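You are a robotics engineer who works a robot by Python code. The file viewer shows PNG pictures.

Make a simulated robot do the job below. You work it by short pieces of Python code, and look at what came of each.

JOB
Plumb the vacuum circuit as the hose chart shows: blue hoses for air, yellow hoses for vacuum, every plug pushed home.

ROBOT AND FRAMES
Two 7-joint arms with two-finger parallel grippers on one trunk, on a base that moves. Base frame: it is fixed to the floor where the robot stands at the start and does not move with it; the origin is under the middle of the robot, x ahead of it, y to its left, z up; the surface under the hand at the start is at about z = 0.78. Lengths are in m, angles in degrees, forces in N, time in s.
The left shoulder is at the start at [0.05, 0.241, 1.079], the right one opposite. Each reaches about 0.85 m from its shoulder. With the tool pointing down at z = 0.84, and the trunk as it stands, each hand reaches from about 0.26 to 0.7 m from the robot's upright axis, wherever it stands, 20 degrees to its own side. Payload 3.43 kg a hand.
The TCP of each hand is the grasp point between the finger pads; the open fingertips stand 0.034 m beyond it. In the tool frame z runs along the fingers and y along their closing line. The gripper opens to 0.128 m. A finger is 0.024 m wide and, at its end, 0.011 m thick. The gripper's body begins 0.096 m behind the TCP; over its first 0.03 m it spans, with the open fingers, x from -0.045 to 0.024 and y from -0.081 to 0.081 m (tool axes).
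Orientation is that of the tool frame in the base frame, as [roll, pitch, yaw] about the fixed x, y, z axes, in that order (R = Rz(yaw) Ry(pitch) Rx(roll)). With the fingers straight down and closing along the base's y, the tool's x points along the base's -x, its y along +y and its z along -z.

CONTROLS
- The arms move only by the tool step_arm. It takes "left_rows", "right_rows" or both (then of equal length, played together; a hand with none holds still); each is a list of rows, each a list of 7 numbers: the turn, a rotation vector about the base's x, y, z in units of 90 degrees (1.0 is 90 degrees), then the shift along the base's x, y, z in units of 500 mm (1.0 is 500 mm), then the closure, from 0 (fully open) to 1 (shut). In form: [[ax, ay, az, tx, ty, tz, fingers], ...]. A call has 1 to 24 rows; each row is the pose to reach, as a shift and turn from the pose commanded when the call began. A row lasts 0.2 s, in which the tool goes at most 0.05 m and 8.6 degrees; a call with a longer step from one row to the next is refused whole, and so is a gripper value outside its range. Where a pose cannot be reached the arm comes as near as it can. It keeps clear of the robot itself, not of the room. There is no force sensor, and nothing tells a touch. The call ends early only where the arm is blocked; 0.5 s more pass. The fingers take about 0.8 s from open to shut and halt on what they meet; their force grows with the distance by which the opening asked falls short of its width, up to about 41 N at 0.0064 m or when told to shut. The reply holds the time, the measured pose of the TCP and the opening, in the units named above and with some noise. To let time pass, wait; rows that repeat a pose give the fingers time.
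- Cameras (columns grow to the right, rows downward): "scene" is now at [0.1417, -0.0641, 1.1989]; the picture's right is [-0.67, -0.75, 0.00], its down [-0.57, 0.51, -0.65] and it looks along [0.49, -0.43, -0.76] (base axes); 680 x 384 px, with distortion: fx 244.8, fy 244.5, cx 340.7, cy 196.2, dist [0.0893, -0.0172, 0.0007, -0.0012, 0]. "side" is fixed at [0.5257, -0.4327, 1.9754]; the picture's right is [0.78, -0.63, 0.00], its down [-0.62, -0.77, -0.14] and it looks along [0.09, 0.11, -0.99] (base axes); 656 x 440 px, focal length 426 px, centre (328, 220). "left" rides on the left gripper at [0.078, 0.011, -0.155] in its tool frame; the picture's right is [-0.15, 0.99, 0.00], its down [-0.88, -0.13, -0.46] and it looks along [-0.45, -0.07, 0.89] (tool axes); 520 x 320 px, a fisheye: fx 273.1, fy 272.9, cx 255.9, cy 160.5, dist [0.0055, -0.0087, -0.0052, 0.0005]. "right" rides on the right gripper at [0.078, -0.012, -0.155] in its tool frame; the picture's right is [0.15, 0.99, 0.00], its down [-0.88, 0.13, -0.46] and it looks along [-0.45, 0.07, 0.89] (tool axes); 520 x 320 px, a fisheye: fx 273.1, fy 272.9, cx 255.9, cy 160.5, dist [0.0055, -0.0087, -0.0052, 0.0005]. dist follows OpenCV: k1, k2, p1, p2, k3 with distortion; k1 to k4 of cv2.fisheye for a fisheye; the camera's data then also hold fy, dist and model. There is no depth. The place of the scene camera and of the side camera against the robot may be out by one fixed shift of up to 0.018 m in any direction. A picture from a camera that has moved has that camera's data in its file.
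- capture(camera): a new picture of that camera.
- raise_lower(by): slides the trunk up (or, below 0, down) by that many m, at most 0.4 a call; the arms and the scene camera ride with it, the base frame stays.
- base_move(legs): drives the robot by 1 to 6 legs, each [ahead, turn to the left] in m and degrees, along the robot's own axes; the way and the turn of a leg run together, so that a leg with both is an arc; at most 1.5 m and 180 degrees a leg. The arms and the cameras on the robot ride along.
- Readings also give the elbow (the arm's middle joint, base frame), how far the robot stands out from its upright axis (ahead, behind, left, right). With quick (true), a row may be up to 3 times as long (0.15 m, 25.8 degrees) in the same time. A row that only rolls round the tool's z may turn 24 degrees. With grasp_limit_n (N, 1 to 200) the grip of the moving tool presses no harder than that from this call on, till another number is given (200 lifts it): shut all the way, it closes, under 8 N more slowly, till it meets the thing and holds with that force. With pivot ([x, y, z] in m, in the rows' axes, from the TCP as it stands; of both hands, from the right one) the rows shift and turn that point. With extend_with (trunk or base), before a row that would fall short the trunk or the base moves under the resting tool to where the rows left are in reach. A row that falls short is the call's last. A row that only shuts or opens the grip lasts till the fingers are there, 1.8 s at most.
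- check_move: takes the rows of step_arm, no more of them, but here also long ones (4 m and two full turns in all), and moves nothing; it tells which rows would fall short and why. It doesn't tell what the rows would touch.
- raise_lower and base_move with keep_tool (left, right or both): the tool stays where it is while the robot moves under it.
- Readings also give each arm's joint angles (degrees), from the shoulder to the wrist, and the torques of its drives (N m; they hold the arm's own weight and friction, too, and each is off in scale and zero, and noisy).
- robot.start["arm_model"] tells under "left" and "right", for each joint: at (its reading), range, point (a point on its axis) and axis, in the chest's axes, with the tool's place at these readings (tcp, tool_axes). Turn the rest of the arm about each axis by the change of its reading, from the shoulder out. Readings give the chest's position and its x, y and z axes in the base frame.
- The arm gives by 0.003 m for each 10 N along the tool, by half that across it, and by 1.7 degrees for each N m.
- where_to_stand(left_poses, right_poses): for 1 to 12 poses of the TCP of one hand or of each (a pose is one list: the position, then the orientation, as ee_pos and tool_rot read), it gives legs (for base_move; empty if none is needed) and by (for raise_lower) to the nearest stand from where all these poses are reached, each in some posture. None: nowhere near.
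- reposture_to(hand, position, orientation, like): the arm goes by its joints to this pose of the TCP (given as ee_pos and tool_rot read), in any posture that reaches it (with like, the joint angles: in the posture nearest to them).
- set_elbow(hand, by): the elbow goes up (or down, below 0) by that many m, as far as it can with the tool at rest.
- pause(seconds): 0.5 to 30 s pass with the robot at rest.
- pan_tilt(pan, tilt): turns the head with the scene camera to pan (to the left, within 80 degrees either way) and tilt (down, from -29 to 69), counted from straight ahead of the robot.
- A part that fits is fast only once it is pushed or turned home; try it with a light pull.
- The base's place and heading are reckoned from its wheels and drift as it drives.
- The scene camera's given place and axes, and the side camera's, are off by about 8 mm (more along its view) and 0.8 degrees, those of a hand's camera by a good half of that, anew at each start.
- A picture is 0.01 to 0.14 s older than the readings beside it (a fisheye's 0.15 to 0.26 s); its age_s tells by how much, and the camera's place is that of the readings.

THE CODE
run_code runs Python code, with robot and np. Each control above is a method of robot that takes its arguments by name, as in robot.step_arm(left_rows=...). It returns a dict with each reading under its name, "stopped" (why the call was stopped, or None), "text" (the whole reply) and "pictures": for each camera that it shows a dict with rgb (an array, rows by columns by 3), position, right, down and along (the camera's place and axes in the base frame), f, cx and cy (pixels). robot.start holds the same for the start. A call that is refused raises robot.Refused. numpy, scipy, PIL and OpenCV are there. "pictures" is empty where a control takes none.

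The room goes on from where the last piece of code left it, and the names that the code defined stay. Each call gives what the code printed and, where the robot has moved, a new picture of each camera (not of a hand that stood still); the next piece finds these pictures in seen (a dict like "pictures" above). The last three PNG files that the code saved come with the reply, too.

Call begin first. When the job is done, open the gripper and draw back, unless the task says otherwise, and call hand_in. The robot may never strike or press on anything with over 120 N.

Request:
begin()

```text
The code runs in /workdir/runs/start0.
clock: 0.0
left_ee_pos: [0.3711, -0.0304, 1.1475]
left_tool_rot: [180.0, 0.0, -179.9]
left_gripper_width: 0.128
left_joint angles: [121.7, 1.6, -72.4, 71.2, -63.0, 115.2, -99.2]
left_joint torques: [10.35, 2.73, 5.17, -2.7, 0.13, 0.12, -0.2]
left_elbow: [0.3064, 0.2297, 1.2483]
right_ee_pos: [0.2896, -0.3308, 1.1708]
right_tool_rot: [-180.0, 0.0, -179.9]
right_gripper_width: 0.1283
right_joint angles: [0.4, 127.1, 40.3, 101.7, -40.8, 112.8, -143.9]
right_joint torques: [5.09, 6.41, 3.62, -3.61, -0.02, 0.01, -0.03]
right_elbow: [0.0649, -0.4782, 1.2759]
trunk travel left (down, up): [-0.25, 0.151]
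robot x, y, heading: [0.0021, -0.0026, -0.4]
stands out: [0.416, 0.28, 0.298, 0.555]
chest position: [-0.0001, -0.0009, 1.0783]
chest axes: [[1.0, 0.0, 0.0], [0.0, 1.0, 0.0], [0.0, 0.0, 1.0]]
head pan, tilt: [-41.8, 49.3]
at 0 s; pictures: scene, right, left, side
```

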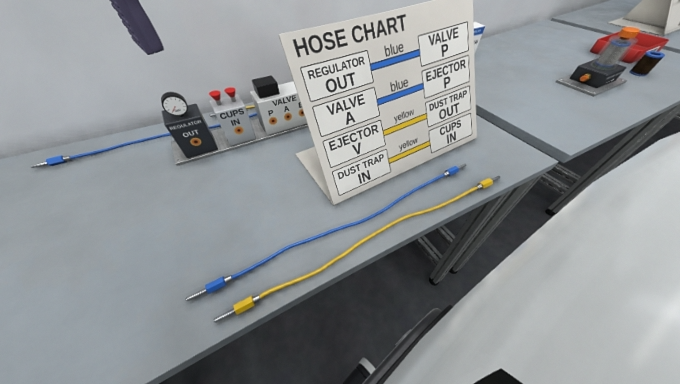

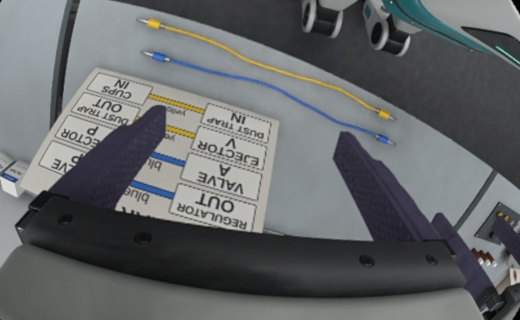

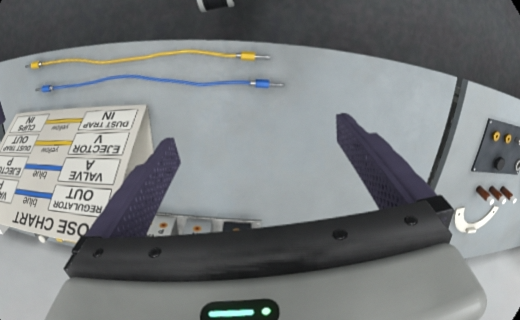

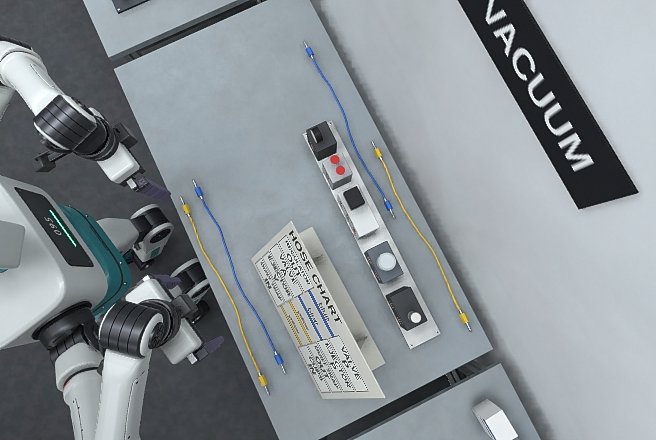

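```python
import numpy as np, cv2, json
from PIL import Image
print(robot.start.keys())
for k,v in robot.start.items():
    if k not in ('pictures','text'): print(k, v)
for c,p in robot.start['pictures'].items():
    print(c, {k:(v if k!='rgb' else v.shape) for k,v in p.items()})
def save(img,name,scale=2,crop=None):
    if crop: img=img[crop[1]:crop[3],crop[0]:crop[2]]
    im=cv2.resize(img,None,fx=scale,fy=scale,interpolation=cv2.INTER_CUBIC)
    Image.fromarray(im).save(name)
P=robot.start['pictures']
save(P['scene']['rgb'],'a.png',2.5)
save(P['side']['rgb'],'b.png',3.5,(150,0,520,440))
```

```text
dict_keys(['stopped', 'text', 'clock', 'left_ee_pos', 'left_tool_rot', 'left_gripper_width', 'left_joint angles', 'left_joint torques', 'left_elbow', 'right_ee_pos', 'right_tool_rot', 'right_gripper_width', 'right_joint angles', 'right_joint torques', 'right_elbow', 'trunk travel left (down, up)', 'robot x, y, heading', 'stands out', 'chest position', 'chest axes', 'head pan, tilt', 'pictures', 'arm_model'])
stopped None
clock 0.0
left_ee_pos [0.3711, -0.0304, 1.1475]
left_tool_rot [180.0, 0.0, -179.9]
left_gripper_width 0.128
left_joint angles [121.7, 1.6, -72.4, 71.2, -63.0, 115.2, -99.2]
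left_joint torques [10.35, 2.73, 5.17, -2.7, 0.13, 0.12, -0.2]
left_elbow [0.3064, 0.2297, 1.2483]
right_ee_pos [0.2896, -0.3308, 1.1708]
right_tool_rot [-180.0, 0.0, -179.9]
right_gripper_width 0.1283
right_joint angles [0.4, 127.1, 40.3, 101.7, -40.8, 112.8, -143.9]
right_joint torques [5.09, 6.41, 3.62, -3.61, -0.02, 0.01, -0.03]
right_elbow [0.0649, -0.4782, 1.2759]
trunk travel left (down, up) [-0.25, 0.151]
robot x, y, heading [0.0021, -0.0026, -0.4]
stands out [0.416, 0.28, 0.298, 0.555]
chest position [-0.0001, -0.0009, 1.0783]
chest axes [[1.0, 0.0, 0.0], [0.0, 1.0, 0.0], [0.0, 0.0, 1.0]]
head pan, tilt [-41.8, 49.3]
arm_model {'left': {'at': [121.7, 1.6, -72.44, 71.22, -63.04, 115.16, -99.22], 'range': [[-66.0, 170.0], [-23.0, 147.0], [-147.0, 147.0], [2.0, 144.0], [-164.0, 164.0], [-115.0, 115.0], [-172.0, 172.0]], 'point': [[0.05, 0.1767, 0.0], [0.05, 0.2411, 0.0], [0.1291, 0.2437, 0.0489], [0.3109, 0.2307, 0.1683], [0.3418, 0.1516, 0.2173], [0.3714, -0.0306, 0.3041], [0.3714, -0.0306, 0.2491]], 'axis': [[0.0, -1.0, 0.0], [-0.5255, 0.0, 0.8508], [-0.8504, -0.0279, -0.5253], [0.5082, -0.3015, -0.8067], [-0.1451, 0.8934, -0.4253], [0.9871, 0.1603, 0.0], [0.0, 0.0001, 1.0]], 'slides': [False, False, False, False, False, False, False], 'tcp': [0.3714, -0.0306, 0.0681], 'tool_axes': [[-1.0, -0.0001, 0.0], [-0.0001, 1.0, -0.0001], [0.0, -0.0001, -1.0]]}, 'right': {'at': [0.43, 127.15, 40.27, 101.69, -40.84, 112.8, -143.86], 'range': [[-66.0, 170.0], [-23.0, 147.0], [-147.0, 147.0], [2.0, 144.0], [-164.0, 164.0], [-115.0, 115.0], [-172.0, 172.0]], 'point': [[0.05, -0.1768, 0.0], [0.05, -0.2412, 0.0], [0.0496, -0.3153, 0.0562], [0.0638, -0.4804, 0.1976], [0.1382, -0.4423, 0.2488], [0.29, -0.3313, 0.3279], [0.29, -0.3313, 0.2729]], 'axis': [[0.0, -1.0, 0.0], [-1.0, 0.0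, -0.0076], [-0.0046, -0.7971, 0.6039], [-0.6509, 0.4608, 0.6033], [0.7443, 0.5438, 0.3877], [-0.5902, 0.8073, 0.0007], [-0.0002, 0.0007, -1.0]], 'slides': [False, False, False, False, False, False, False], 'tcp': [0.29, -0.3312, 0.0919], 'tool_axes': [[-1.0, -0.0005, 0.0002], [-0.0005, 1.0, 0.0007], [-0.0002, 0.0007, -1.0]]}}
scene {'position': array([ 0.1417, -0.0641,  1.1989]), 'right': array([-0.6665, -0.7455,  0.    ]), 'down': array([-0.5653,  0.5054, -0.652 ]), 'along': array([ 0.486 , -0.4346, -0.7582]), 'f': 244.8, 'cx': 340.7, 'cy': 196.2, 'fy': 244.5, 'dist': array([ 0.0893, -0.0172,  0.0007, -0.0012,  0.    ]), 'model': 'radial', 'age_s': 0.118, 'rgb': (384, 680, 3)}
right {'position': array([ 0.2119, -0.3424,  1.3259]), 'right': array([-1.471e-01,  9.891e-01,  3.000e-04]), 'down': array([0.8813, 0.1309, 0.4542]), 'along': array([ 0.4492,  0.0671, -0.8909]), 'f': 273.1, 'cx': 255.9, 'cy': 160.5, 'fy': 272.9, 'dist': array([ 0.0055, -0.0087, -0.0052,  0.0005]), 'model': 'fisheye', 'age_s': 0.233, 'rgb': (320, 520, 3)}
left {'position': array([ 0.2933, -0.0193,  1.3007]), 'right': array([ 0.1458,  0.9893, -0.    ]), 'down': array([ 0.881 , -0.1298,  0.455 ]), 'along': array([ 0.4502, -0.0664, -0.8904]), 'f': 273.1, 'cx': 255.9, 'cy': 160.5, 'fy': 272.9, 'dist': array([ 0.0055, -0.0087, -0.0052,  0.0005]), 'model': 'fisheye', 'age_s': 0.188, 'rgb': (320, 520, 3)}
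side {'position': array([ 0.5257, -0.4327,  1.9754]), 'right': array([ 0.7791, -0.6269,  0.    ]), 'down': array([-0.621 , -0.7718, -0.1366]), 'along': array([ 0.0857,  0.1065, -0.9906]), 'f': 426.0, 'cx': 328.0, 'cy': 220.0, 'age_s': 0.131, 'rgb': (440, 656, 3)}
at 0 s; pictures: a.png, b.png
```

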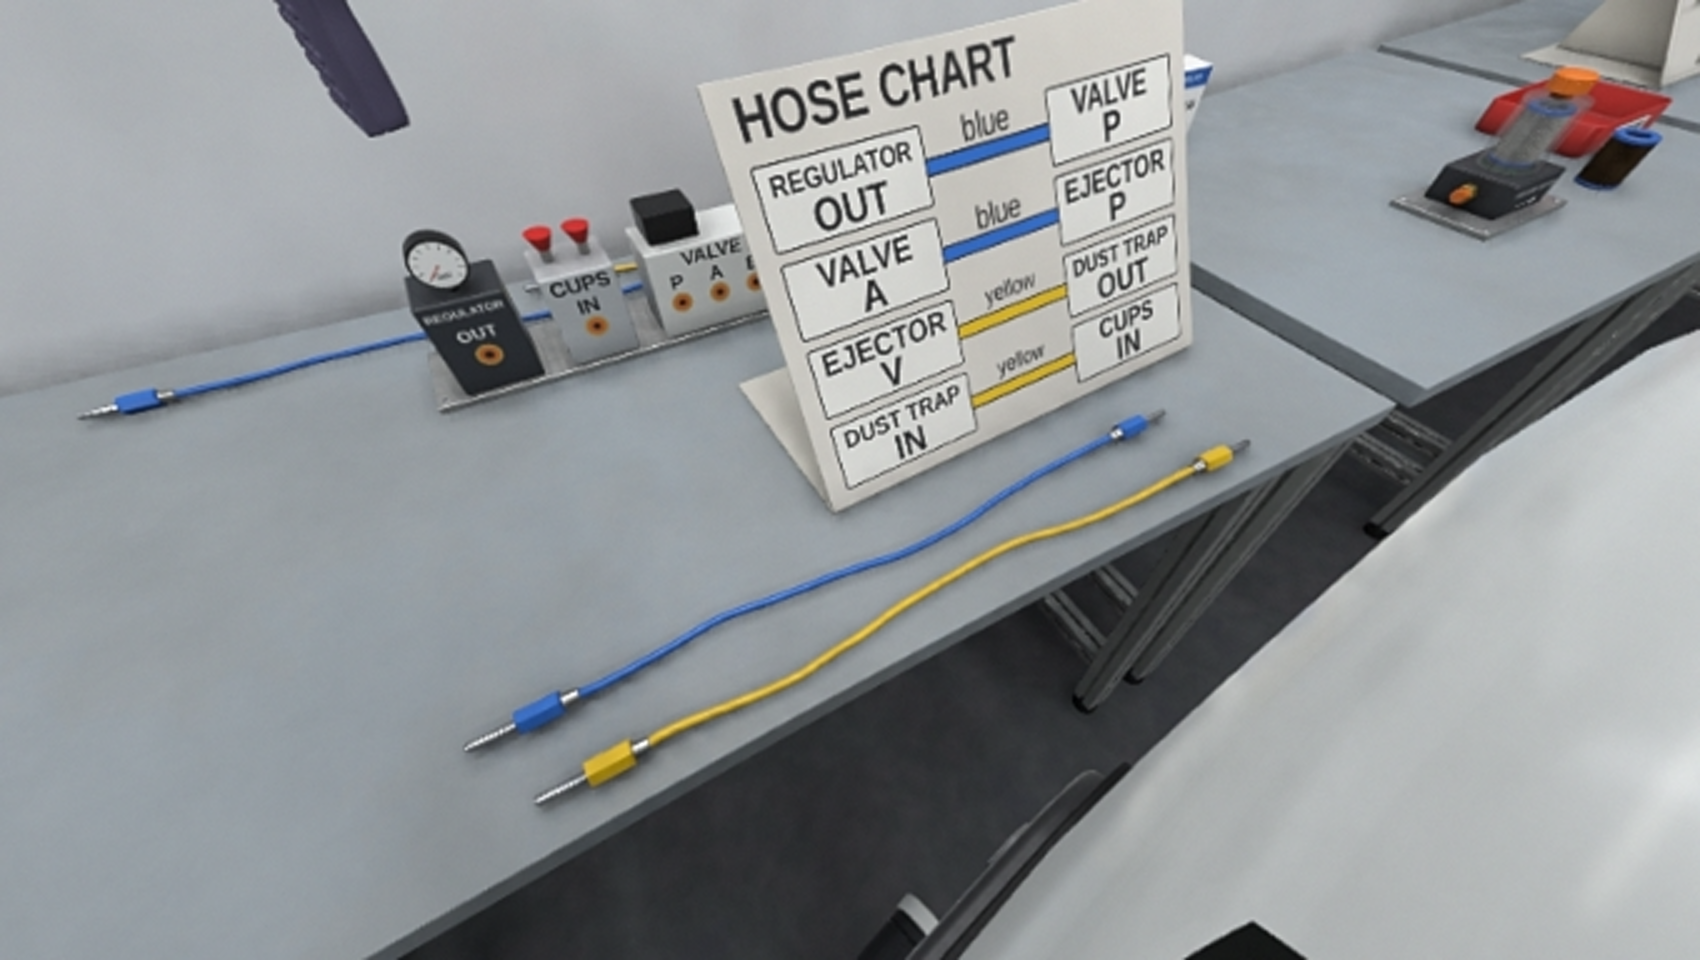

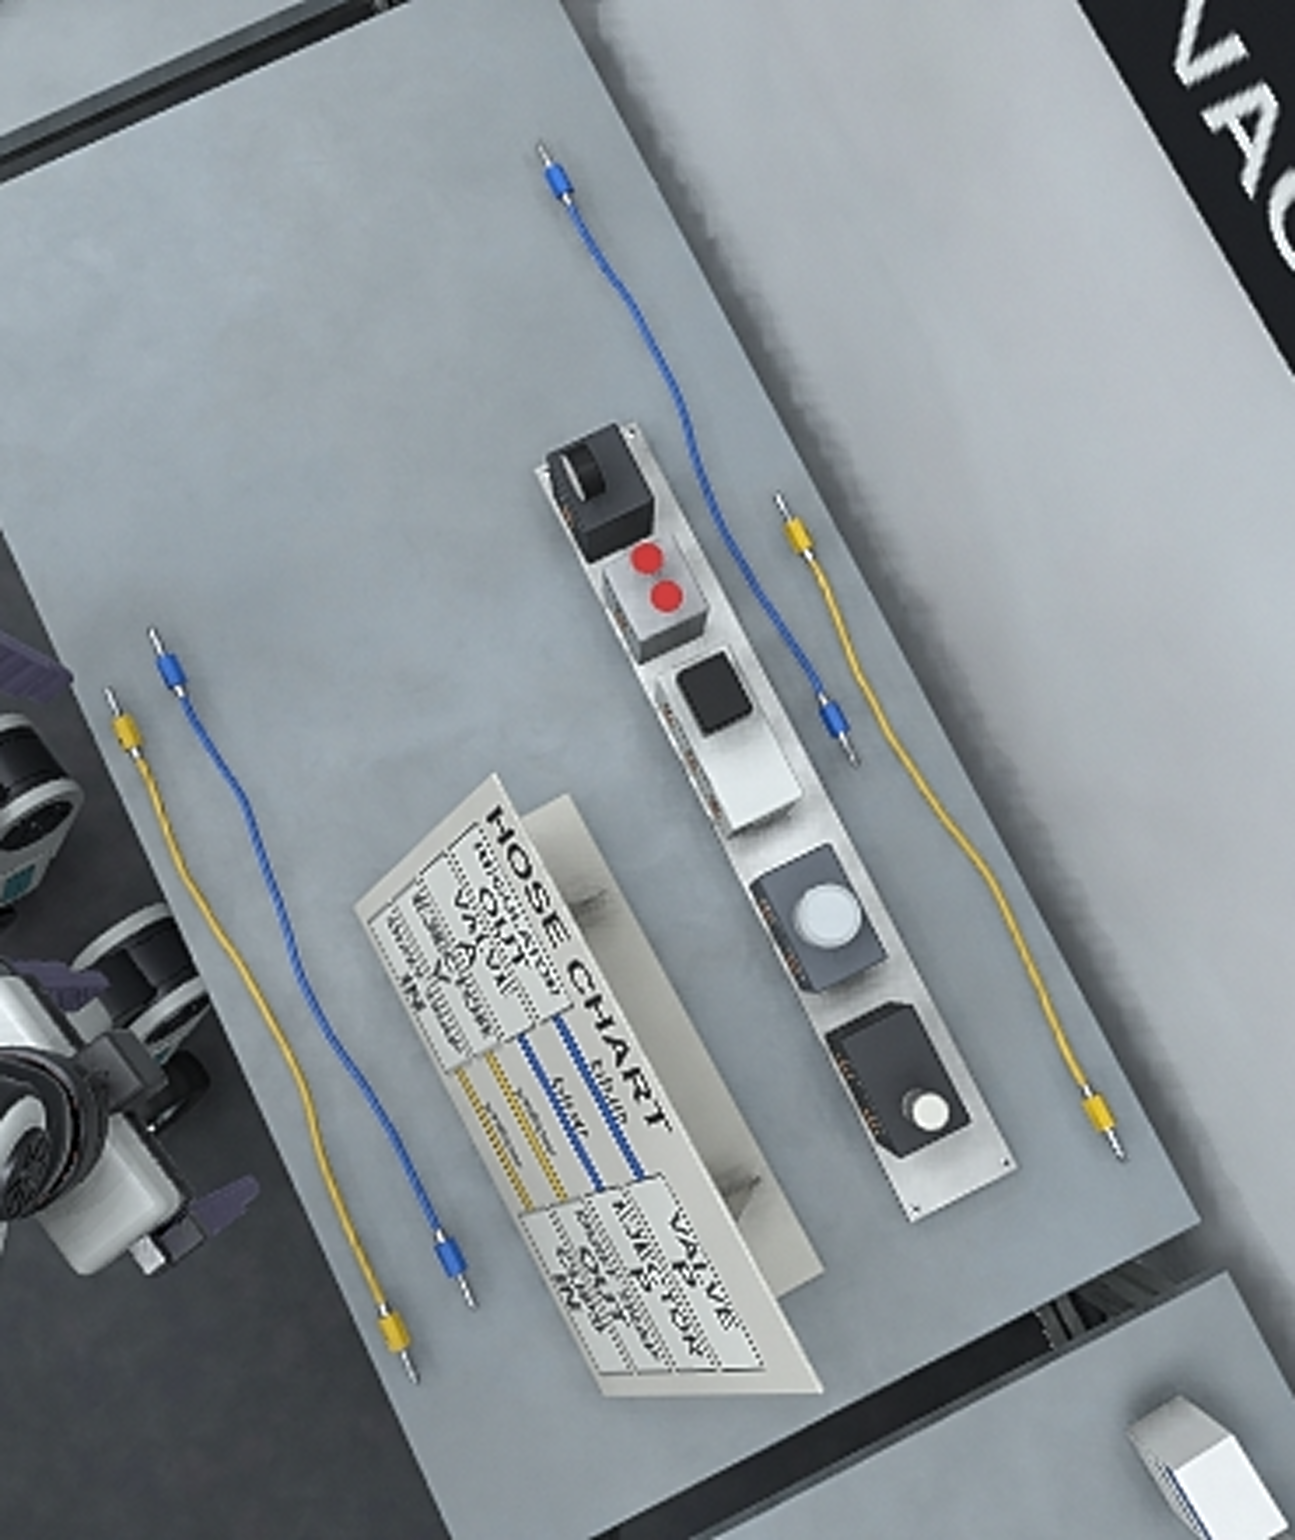

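```python
from scipy.spatial.transform import Rotation as Rot
def camR(p): 
    R=np.array([p['right'],p['down'],p['along']],float).T
    U,S,Vt=np.linalg.svd(R); return U@Vt
def Kof(p): return np.array([[p['f'],0,p['cx']],[0,p.get('fy',p['f']),p['cy']],[0,0,1.]])
def ray(p,uv):
    uv=np.array(uv,float).reshape(-1,1,2)
    m=p.get('model')
    if m=='fisheye': n=cv2.fisheye.undistortPoints(uv,Kof(p),np.array(p['dist']))
    elif m=='radial': n=cv2.undistortPointsIter(uv,Kof(p),np.array(p['dist']),None,None,(3,100,1e-9))
    else: n=cv2.undistortPoints(uv,Kof(p),None)
    n=n.reshape(-1,2); d=np.c_[n,np.ones(len(n))]@camR(p).T
    d/=np.linalg.norm(d,axis=1)[:,None]
    return d if len(d)>1 else d[0]
def proj(p,X):
    X=np.array(X,float).reshape(-1,3); Xc=(X-p['position'])@camR(p)
    m=p.get('model')
    if m=='fisheye': uv=cv2.fisheye.projectPoints(Xc.reshape(-1,1,3),np.zeros(3),np.zeros(3),Kof(p),np.array(p['dist']))[0]
    else: uv=cv2.projectPoints(Xc.reshape(-1,1,3),np.zeros(3),np.zeros(3),Kof(p),np.array(p['dist']) if m else None)[0]
    uv=uv.reshape(-1,2); return uv if len(uv)>1 else uv[0]
def onz(p,uv,z):
    d=ray(p,uv); o=np.array(p['position']); 
    if d.ndim==1: return o+d*(z-o[2])/d[2]
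    return o+d*((z-o[2])/d[:,2])[:,None]
def tri(obs):
    A=np.zeros((3,3));b=np.zeros(3)
    for p,uv in obs:
        d=ray(p,uv);M=np.eye(3)-np.outer(d,d);A+=M;b+=M@p['position']
    X=np.linalg.solve(A,b)
    return X,[np.round(proj(p,X)-uv,1) for p,uv in obs]
np.set_printoptions(precision=4,suppress=True,linewidth=160)
S=P['side'];C=P['scene']
sb=lambda u,v:((u+.5)/3.5-.5+150,(v+.5)/3.5-.5)
sa=lambda u,v:((u+.5)/2.5-.5,(v+.5)/2.5-.5)
for n,a,b in [('blue near L',(540,712),(170,670)),('yel near L',(610,763),(125,731)),('blue near R',(1130,427),(450,1254)),('yel near R',(1215,458),(394,1331)),
 ('blue far L',(138,402),(557,180)),('chart BL',(836,511),(355,908)),('chart BR',(1192,346),(604,1394)),('chart TL',(698,85),(494,773)),('chart back L',(741,383),(568,795)),
 ('rail FL',(441,408),(536,468)),('cup1',(538,235),(647,557)),('cup2',(576,226),(666,596)),('reg port',(489,354),(568,516))]:
    print(n,tri([(C,sa(*a)),(S,sb(*b))]))
for n,b in [('blue far R',(834,718)),('yel far L',(797,535)),('yel far R',(1099,1112)),('rail FR',(912,1220)),('rail BR',(1016,1165)),('rail BL',(635,423)),('table BR',(1199,1220)),('table B',(560,0)),('table F',(0,530)),('table F2',(452,1538)),('chart back R',(824,1271)),('table L',(0,182))]:
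    print(n,onz(S,sb(*b),0.785))
```

```text
blue near L (array([ 0.3936, -0.0164,  0.7991]), [array([-2.2,  0.6]), array([0.4, 1. ])])
yel near L (array([ 0.3355, -0.0339,  0.7982]), [array([-2.5,  0.6]), array([0.4, 1.2])])
blue near R (array([ 0.2862, -0.5152,  0.8138]), [array([-4.2, -0.4]), array([-1.4,  3.1])])
yel near R (array([ 0.2189, -0.5322,  0.8144]), [array([-4.9, -0.6]), array([-1.8,  3.1])])
blue far L (array([0.8961, 0.1149, 0.8053]), [array([-2.1,  0.1]), array([0.6, 0.9])])
chart BL (array([ 0.3916, -0.2625,  0.8035]), [array([-2.4, -0.1]), array([-0.1,  1.8])])
chart BR (array([ 0.3126, -0.667 ,  0.8111]), [array([-4.1, -0.1]), array([-1.5,  3.3])])
chart TL (array([ 0.5396, -0.2881,  1.0657]), [array([-2.1, -0.3]), array([0.2, 1.4])])
chart back L (array([ 0.5775, -0.2981,  0.8052]), [array([-2.1, -0. ]), array([0.1, 1.8])])
rail FL (array([ 0.7262, -0.0712,  0.8047]), [array([-2.1,  0.1]), array([0.5, 1.3])])
cup1 (array([ 0.7264, -0.2112,  0.9244]), [array([-1.9, -0.2]), array([0.4, 1.4])])
cup2 (array([ 0.7185, -0.2427,  0.9258]), [array([-1.8, -0.2]), array([0.4, 1.4])])
reg port (array([ 0.715 , -0.1286,  0.8441]), [array([-1.4, -0. ]), array([0.3, 0.9])])
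blue far R [ 0.7883 -0.3773  0.785 ]
yel far L [ 0.8627 -0.2409  0.785 ]
yel far R [ 0.7492 -0.7467  0.785 ]
rail FR [ 0.5824 -0.7175  0.785 ]
rail BR [ 0.6722 -0.7366  0.785 ]
rail BL [ 0.8192 -0.0823  0.785 ]
table BR [ 0.7554 -0.8567  0.785 ]
table B [1.0088 0.2566 0.785 ]
table F [0.3536 0.1742 0.785 ]
table F2 [ 0.1625 -0.6773  0.785 ]
chart back R [ 0.5049 -0.704   0.785 ]
table L [0.5319 0.4239 0.785 ]
at 0 s; pictures: none, as the robot has not moved
```

```python
r=robot.pan_tilt(pan=-12,tilt=69)
print(r['text'])
p1=robot.capture(camera='scene')
print(p1.keys())
p1=p1['pictures']['scene']
save(p1['rgb'],'a.png',2)
save(S['rgb'],'b.png',3.5,(0,0,260,440))
```

```text
clock: 1.4
left_ee_pos: [0.3711, -0.0304, 1.1475]
left_tool_rot: [180.0, 0.0, -179.9]
left_gripper_width: 0.128
left_joint angles: [121.7, 1.6, -72.4, 71.2, -63.0, 115.2, -99.2]
left_joint torques: [10.19, 2.52, 5.16, -2.69, 0.12, 0.12, -0.2]
left_elbow: [0.3064, 0.2297, 1.2483]
right_ee_pos: [0.2896, -0.3308, 1.1708]
right_tool_rot: [-180.0, 0.0, -179.9]
right_gripper_width: 0.1283
right_joint angles: [0.4, 127.1, 40.3, 101.7, -40.8, 112.8, -143.9]
right_joint torques: [5.08, 6.63, 3.32, -3.62, -0.03, 0.01, -0.02]
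right_elbow: [0.0649, -0.4782, 1.2759]
trunk travel left (down, up): [-0.25, 0.151]
robot x, y, heading: [0.0021, -0.0026, -0.4]
stands out: [0.416, 0.28, 0.298, 0.555]
chest position: [-0.0001, -0.0009, 1.0784]
chest axes: [[1.0, 0.0, 0.0], [0.0, 1.0, 0.0], [0.0, 0.0, 1.0]]
head pan, tilt: [-12.0, 68.7]
dict_keys(['stopped', 'text', 'taken', 'pictures'])
at 1 s; pictures: scene, side, a.png, b.png
```

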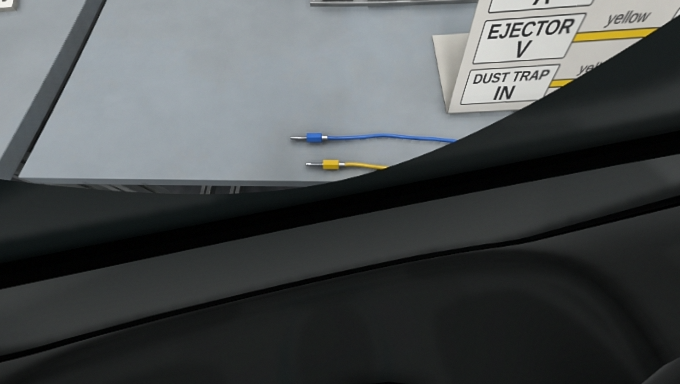

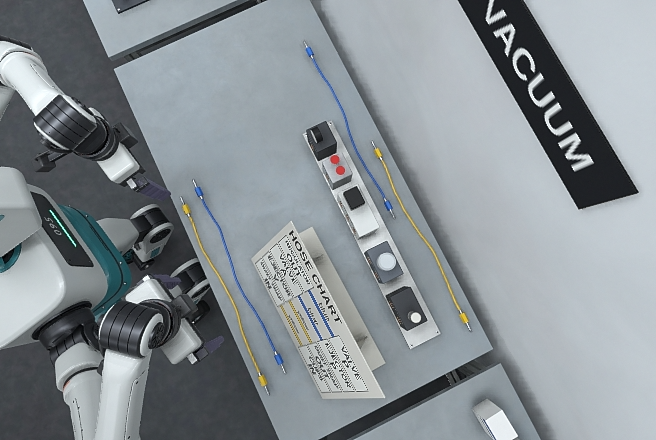

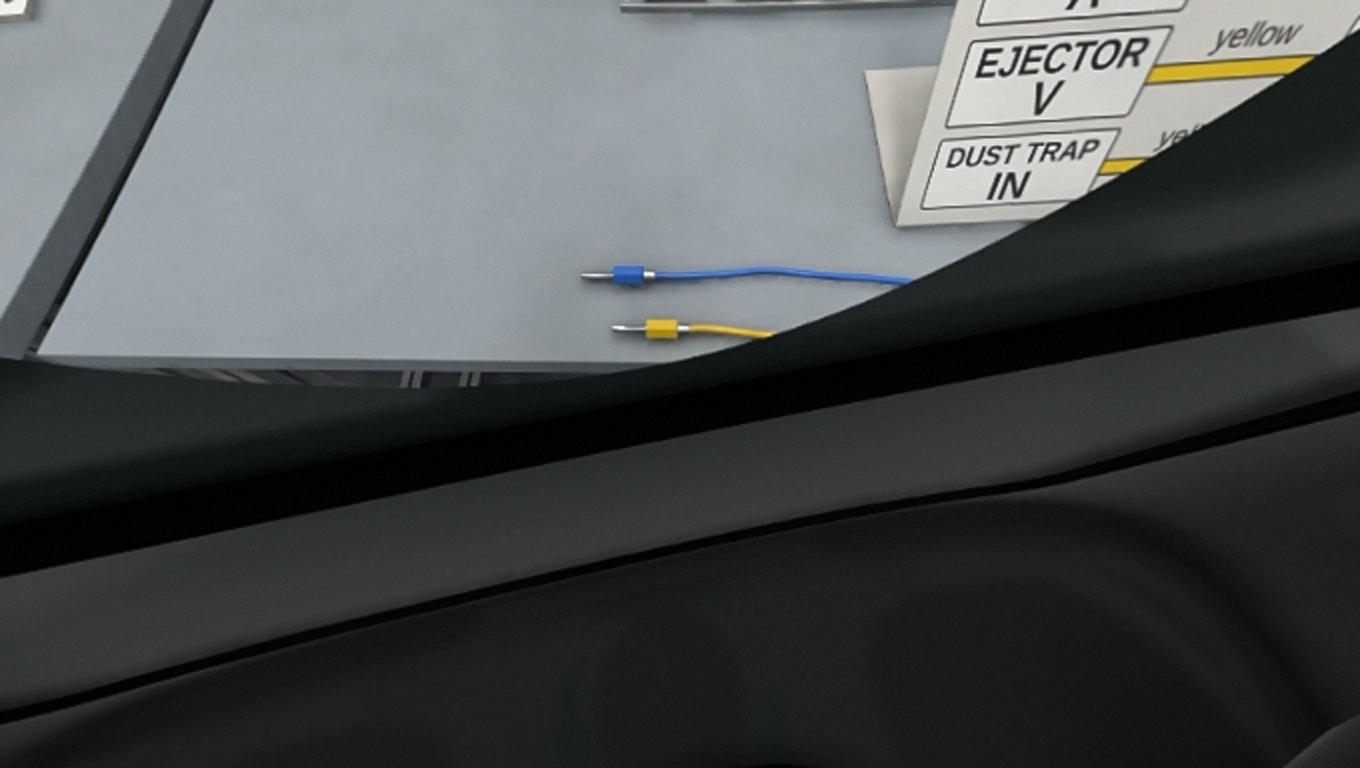

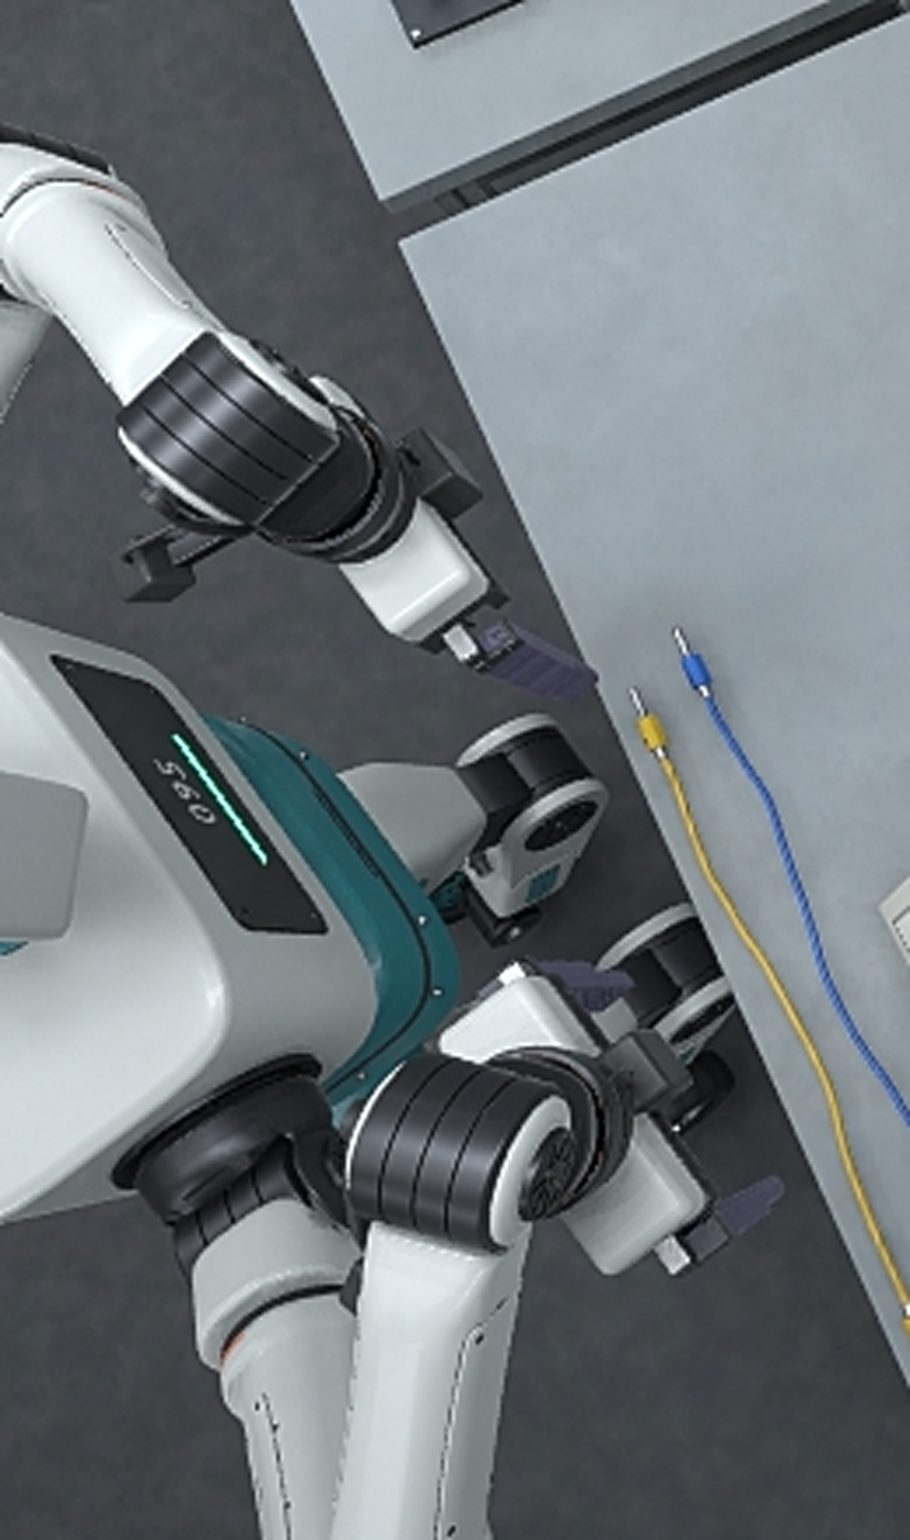

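```python
import time
ST={'r':r}
def Rof(rpy): return Rot.from_euler('xyz',rpy,degrees=True).as_matrix()
def rpy(R): return Rot.from_matrix(R).as_euler('xyz',degrees=True)
def Rz(a): return Rot.from_euler('z',a,degrees=True).as_matrix()
def Ry(a): return Rot.from_euler('y',a,degrees=True).as_matrix()
def Rx(a): return Rot.from_euler('x',a,degrees=True).as_matrix()
RD=np.diag([-1.,1,-1])
def down(yaw=0,fwd=0,side=0): # fwd>0: fingers point ahead (away from camera side)
    return Rz(yaw)@Rx(side)@Ry(-fwd)@RD
def pose(h,r=None):
    r=r or ST['r']; return np.array(r[h+'_ee_pos'],float),Rof(r[h+'_tool_rot'])
G={'left':0.,'right':0.}
def upd(r):
    ST['r']=r
    if r.get('stopped'): print('STOPPED:',r['stopped'])
    return r
def mkrows(p0,R0,way,g,ds=0.035,da=7,n=None):
    rows=[];pa,Ra=p0,R0
    for pb,Rb in way:
        pb=np.array(pb,float);rv=Rot.from_matrix(Rb@Ra.T).as_rotvec()
        k=n or max(1,int(np.ceil(max(np.linalg.norm(pb-pa)/ds,np.degrees(np.linalg.norm(rv))/da))))
        for i in range(1,k+1):
            rows.append((pa+(pb-pa)*i/k,Rot.from_rotvec(rv*i/k).as_matrix()@Ra))
        pa,Ra=pb,Rb
    return rows
def enc(p0,R0,rows,g): return [[float(x) for x in list(Rot.from_matrix(R@R0.T).as_rotvec()/(np.pi/2))+list((p-p0)/0.5)+[g]] for p,R in rows]
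def show(h):
    r=ST['r'];print(h,r[h+'_ee_pos'],r[h+'_tool_rot'],'w',r[h+'_gripper_width'],'q',r[h+'_joint angles'],'elb',r[h+'_elbow'],'chest z',r['chest position'][2])
def path(h,way,g=None,ds=0.035,da=7,quiet=False,**kw):
    if g is not None: G[h]=g
    p0,R0=pose(h); rows=mkrows(p0,R0,way,G[h],ds,da)
    while rows:
        ch,rows=rows[:24],rows[24:]
        r=upd(robot.step_arm(**{h+'_rows':enc(p0,R0,ch,G[h])},**kw))
        if r.get('stopped'): break
        p0,R0=ch[-1]
    if not quiet: show(h)
    return r
def move(h,p=None,R=None,**kw):
    p0,R0=pose(h)
    return path(h,[(p0 if p is None else p,R0 if R is None else R)],**kw)
def check(h,way):
    p0,R0=pose(h)
    r=robot.check_move(**{h+'_rows':enc(p0,R0,[(np.array(p,float),R) for p,R in way],G[h])}); print(r['text']); return r
def cap(c):
    return robot.capture(camera=c)['pictures'][c]
check('left',[([0.42,0.1,1.15],down(0,-20)),([0.42,0.15,1.15],down(0,-45))])
check('left',[([0.40,0.15,1.1],down(-45,0)),([0.40,0.2,1.05],down(-90,0))])
```

```text
left hand would fall short: row 2 (row 2: joint 3, 6 at its end (1 is at the shoulder); short by 0.044 m and 22.0 degrees; the last pose is in reach with the trunk moved by 0.15 m; with extend_with the robot looks for a place from which the rows are in reach)
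left hand would fall short: row 2 (row 2: joint 6, 7 at its end (1 is at the shoulder); short by 0.044 m and 28.0 degrees; another posture of the arm reaches the last pose; with extend_with the robot looks for a place from which the rows are in reach)
at 1 s; pictures: scene, side
```

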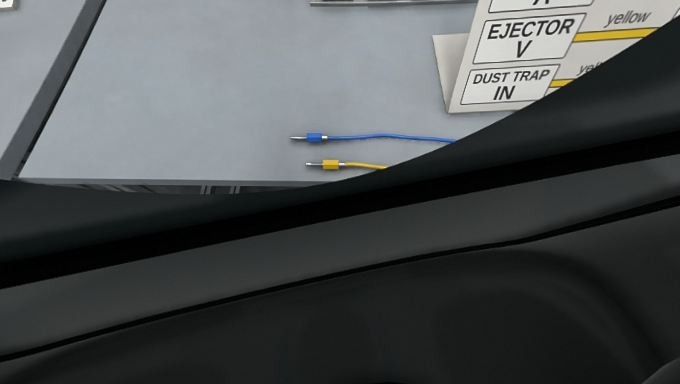

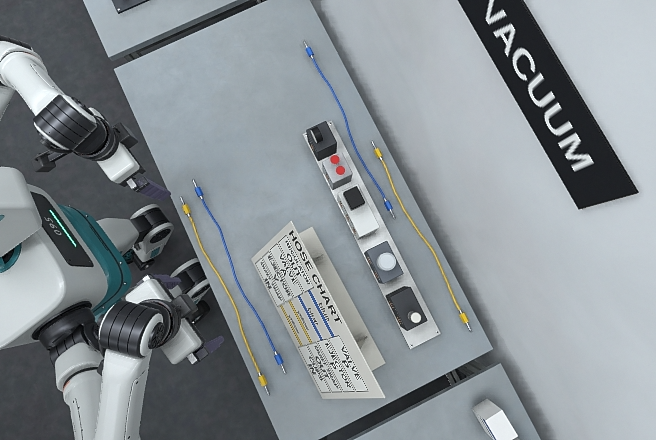

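```python
r=upd(robot.raise_lower(by=0.14)); print(r['text'])
robot.pan_tilt(pan=-25,tilt=45)
check('left',[([0.42,0.1,1.2],down(45,0)),([0.42,0.15,1.1],down(90,0))])
check('left',[([0.42,0.1,1.2],down(0,-20)),([0.42,0.15,1.1],down(0,-45))])
```

```text
clock: 3.6
left_ee_pos: [0.3718, -0.0305, 1.2862]
left_tool_rot: [180.0, 0.0, -179.9]
left_gripper_width: 0.128
left_joint angles: [121.6, 1.7, -72.5, 71.5, -63.0, 115.0, -99.1]
left_joint torques: [10.67, 2.15, 5.53, -3.04, 0.2, 0.19, -0.25]
left_elbow: [0.3126, 0.2287, 1.3891]
right_ee_pos: [0.2906, -0.3305, 1.3097]
right_tool_rot: [179.9, 0.0, -179.9]
right_gripper_width: 0.1283
right_joint angles: [0.5, 127.1, 40.1, 101.9, -40.9, 112.7, -143.8]
right_joint torques: [5.03, 6.78, 3.7, -3.85, 0.08, 0.08, -0.05]
right_elbow: [0.0636, -0.4817, 1.4173]
trunk travel left (down, up): [-0.39, 0.011]
robot x, y, heading: [0.0021, -0.0026, -0.4]
stands out: [0.417, 0.28, 0.298, 0.555]
chest position: [0.0003, 0.0005, 1.2194]
chest axes: [[1.0, 0.0, -0.0001], [0.0, 1.0, 0.0001], [0.0001, -0.0001, 1.0]]
head pan, tilt: [-12.0, 68.7]
every row is in reach
every row is in reach
at 5 s; pictures: scene, right, left, side
```

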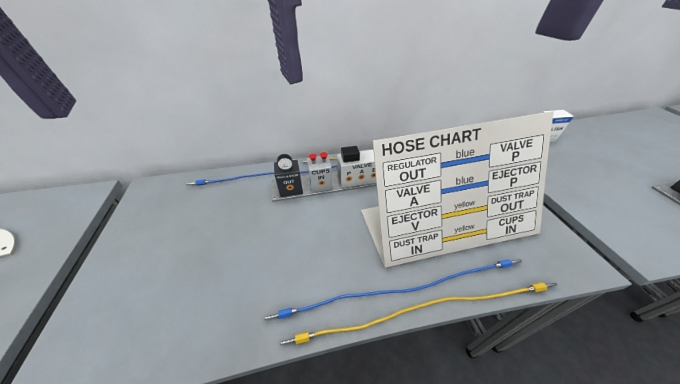

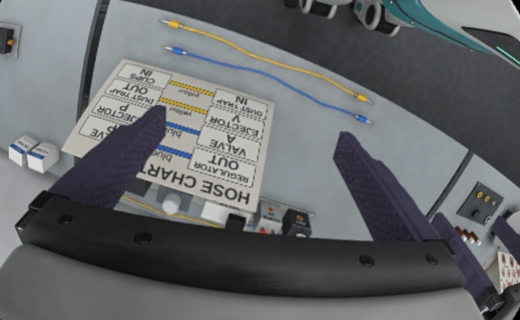

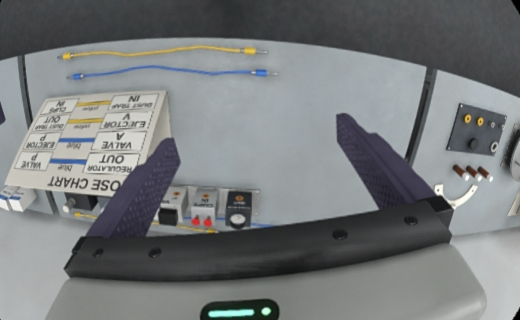

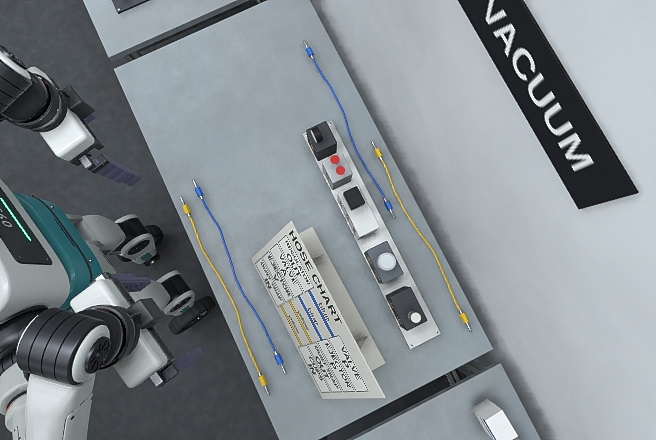

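```python
path('left',[([0.42,0.1,1.2],down(45,0)),([0.42,0.15,1.05],down(90,0))])
robot.pause(seconds=0.5)
l1=cap('left'); s1=cap('side')
save(l1['rgb'],'a.png',3)
```

```text
left [0.4197, 0.149, 1.0493] [179.9, 0.1, -90.0] w 0.128 q [115.3, 37.6, -108.3, 108.9, -71.8, 81.8, -23.2] elb [0.2808, 0.4144, 1.3241] chest z 1.219
at 9 s; pictures: scene, left, side, a.png
```

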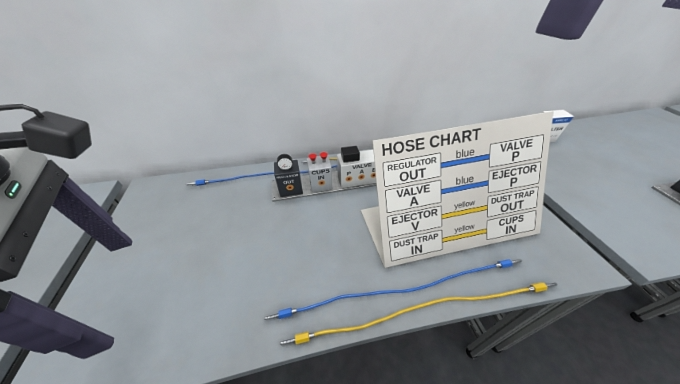

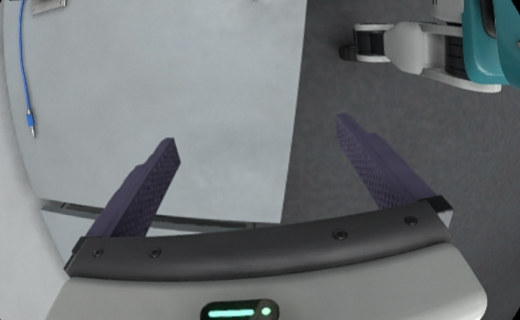

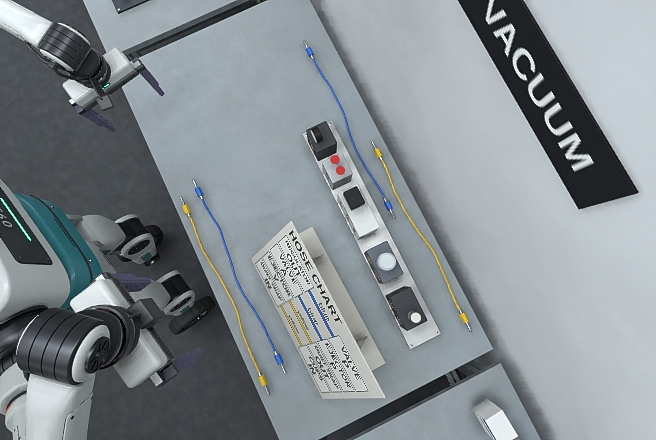

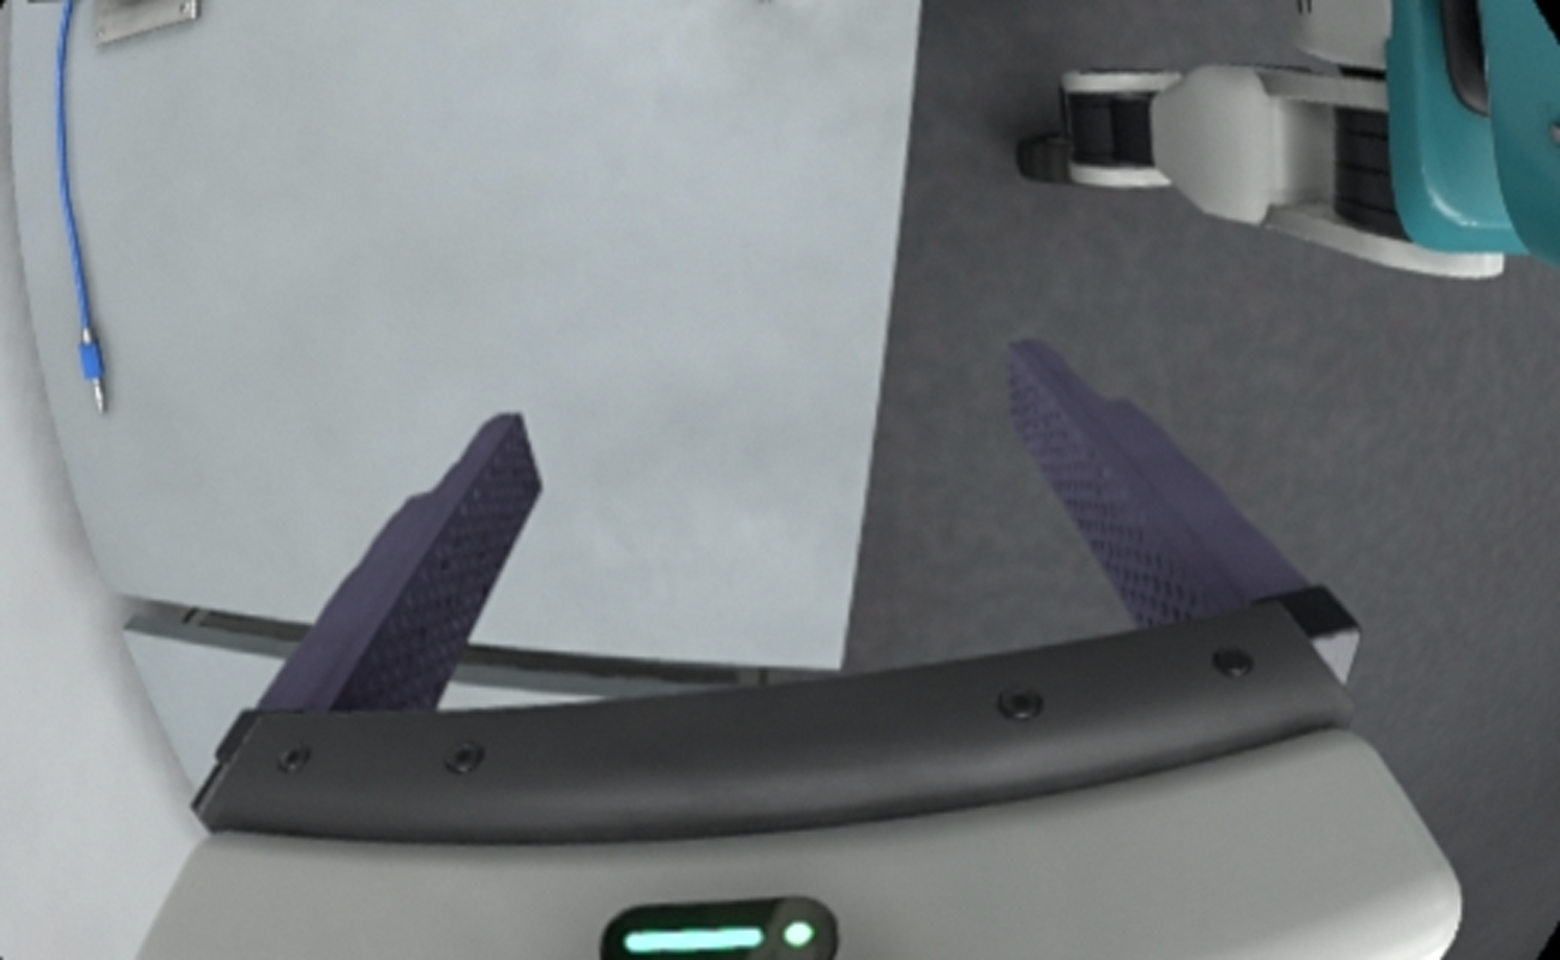

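```python
for w in [[([0.40,0.3,1.0],down(90,-30)),([0.36,0.38,0.95],down(70,-60))],[([0.42,0.25,1.0],down(60,-30)),([0.40,0.3,0.97],down(45,-55))],[([0.42,0.25,1.0],down(90,-20)),([0.36,0.3,0.97],down(90,-45))]]:
    check('left',w)
```

```text
every row is in reach
every row is in reach
every row is in reach
at 9 s; pictures: scene, side
```

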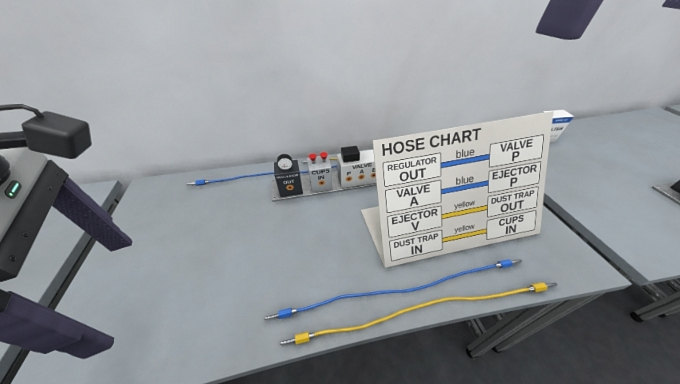

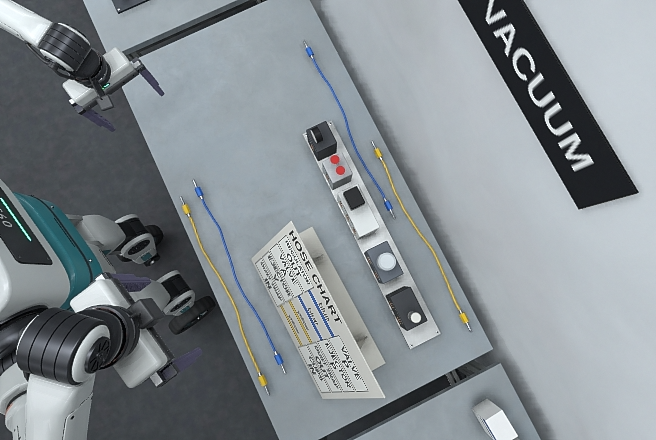

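```python
path('left',[([0.40,0.3,1.0],down(90,-30)),([0.36,0.38,0.95],down(70,-60))])
robot.pause(seconds=0.5)
l2=cap('left')
def overlay(p,segs,name,scale=3,crop=None,pts=()):
    img=p['rgb']; x0,y0=(crop[0],crop[1]) if crop else (0,0)
    if crop: img=img[crop[1]:crop[3],crop[0]:crop[2]]
    im=cv2.resize(img,None,fx=scale,fy=scale,interpolation=cv2.INTER_CUBIC)
    T=lambda uv:(np.array(uv)-[x0,y0]+.5)*scale-.5
    for s in segs:
        a,b,c=s
        X=np.linspace(a,b,20); uv=T(proj(p,X))
        cv2.polylines(im,[np.round(uv*16).astype(np.int32)],False,c,1,cv2.LINE_AA,4)
    for X,c in pts:
        uv=T(proj(p,X)); cv2.drawMarker(im,tuple(int(round(v)) for v in uv),c,cv2.MARKER_CROSS,12,1)
    if name: Image.fromarray(im).save(name)
    return im
segs=[]
for x in (0.1,0.15,0.2,0.25,0.3): segs.append(([x,0.1,0.0],[x,0.1,1.0],(255,0,0)))
for z in (0.4,0.5,0.6,0.7,0.78,0.9): segs.append(([0.1,0.1,z],[0.3,0.1,z],(255,255,0) if z==0.78 else (0,255,0)))
overlay(l2,segs,'a.png')
```

```text
left [0.3614, 0.3812, 0.9505] [-179.4, -60.5, -110.3] w 0.128 q [86.6, 71.8, -115.7, 68.7, -27.3, 95.7, -126.2] elb [0.1608, 0.5298, 1.2003] chest z 1.2172
at 12 s; pictures: scene, left, side, a.png
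```

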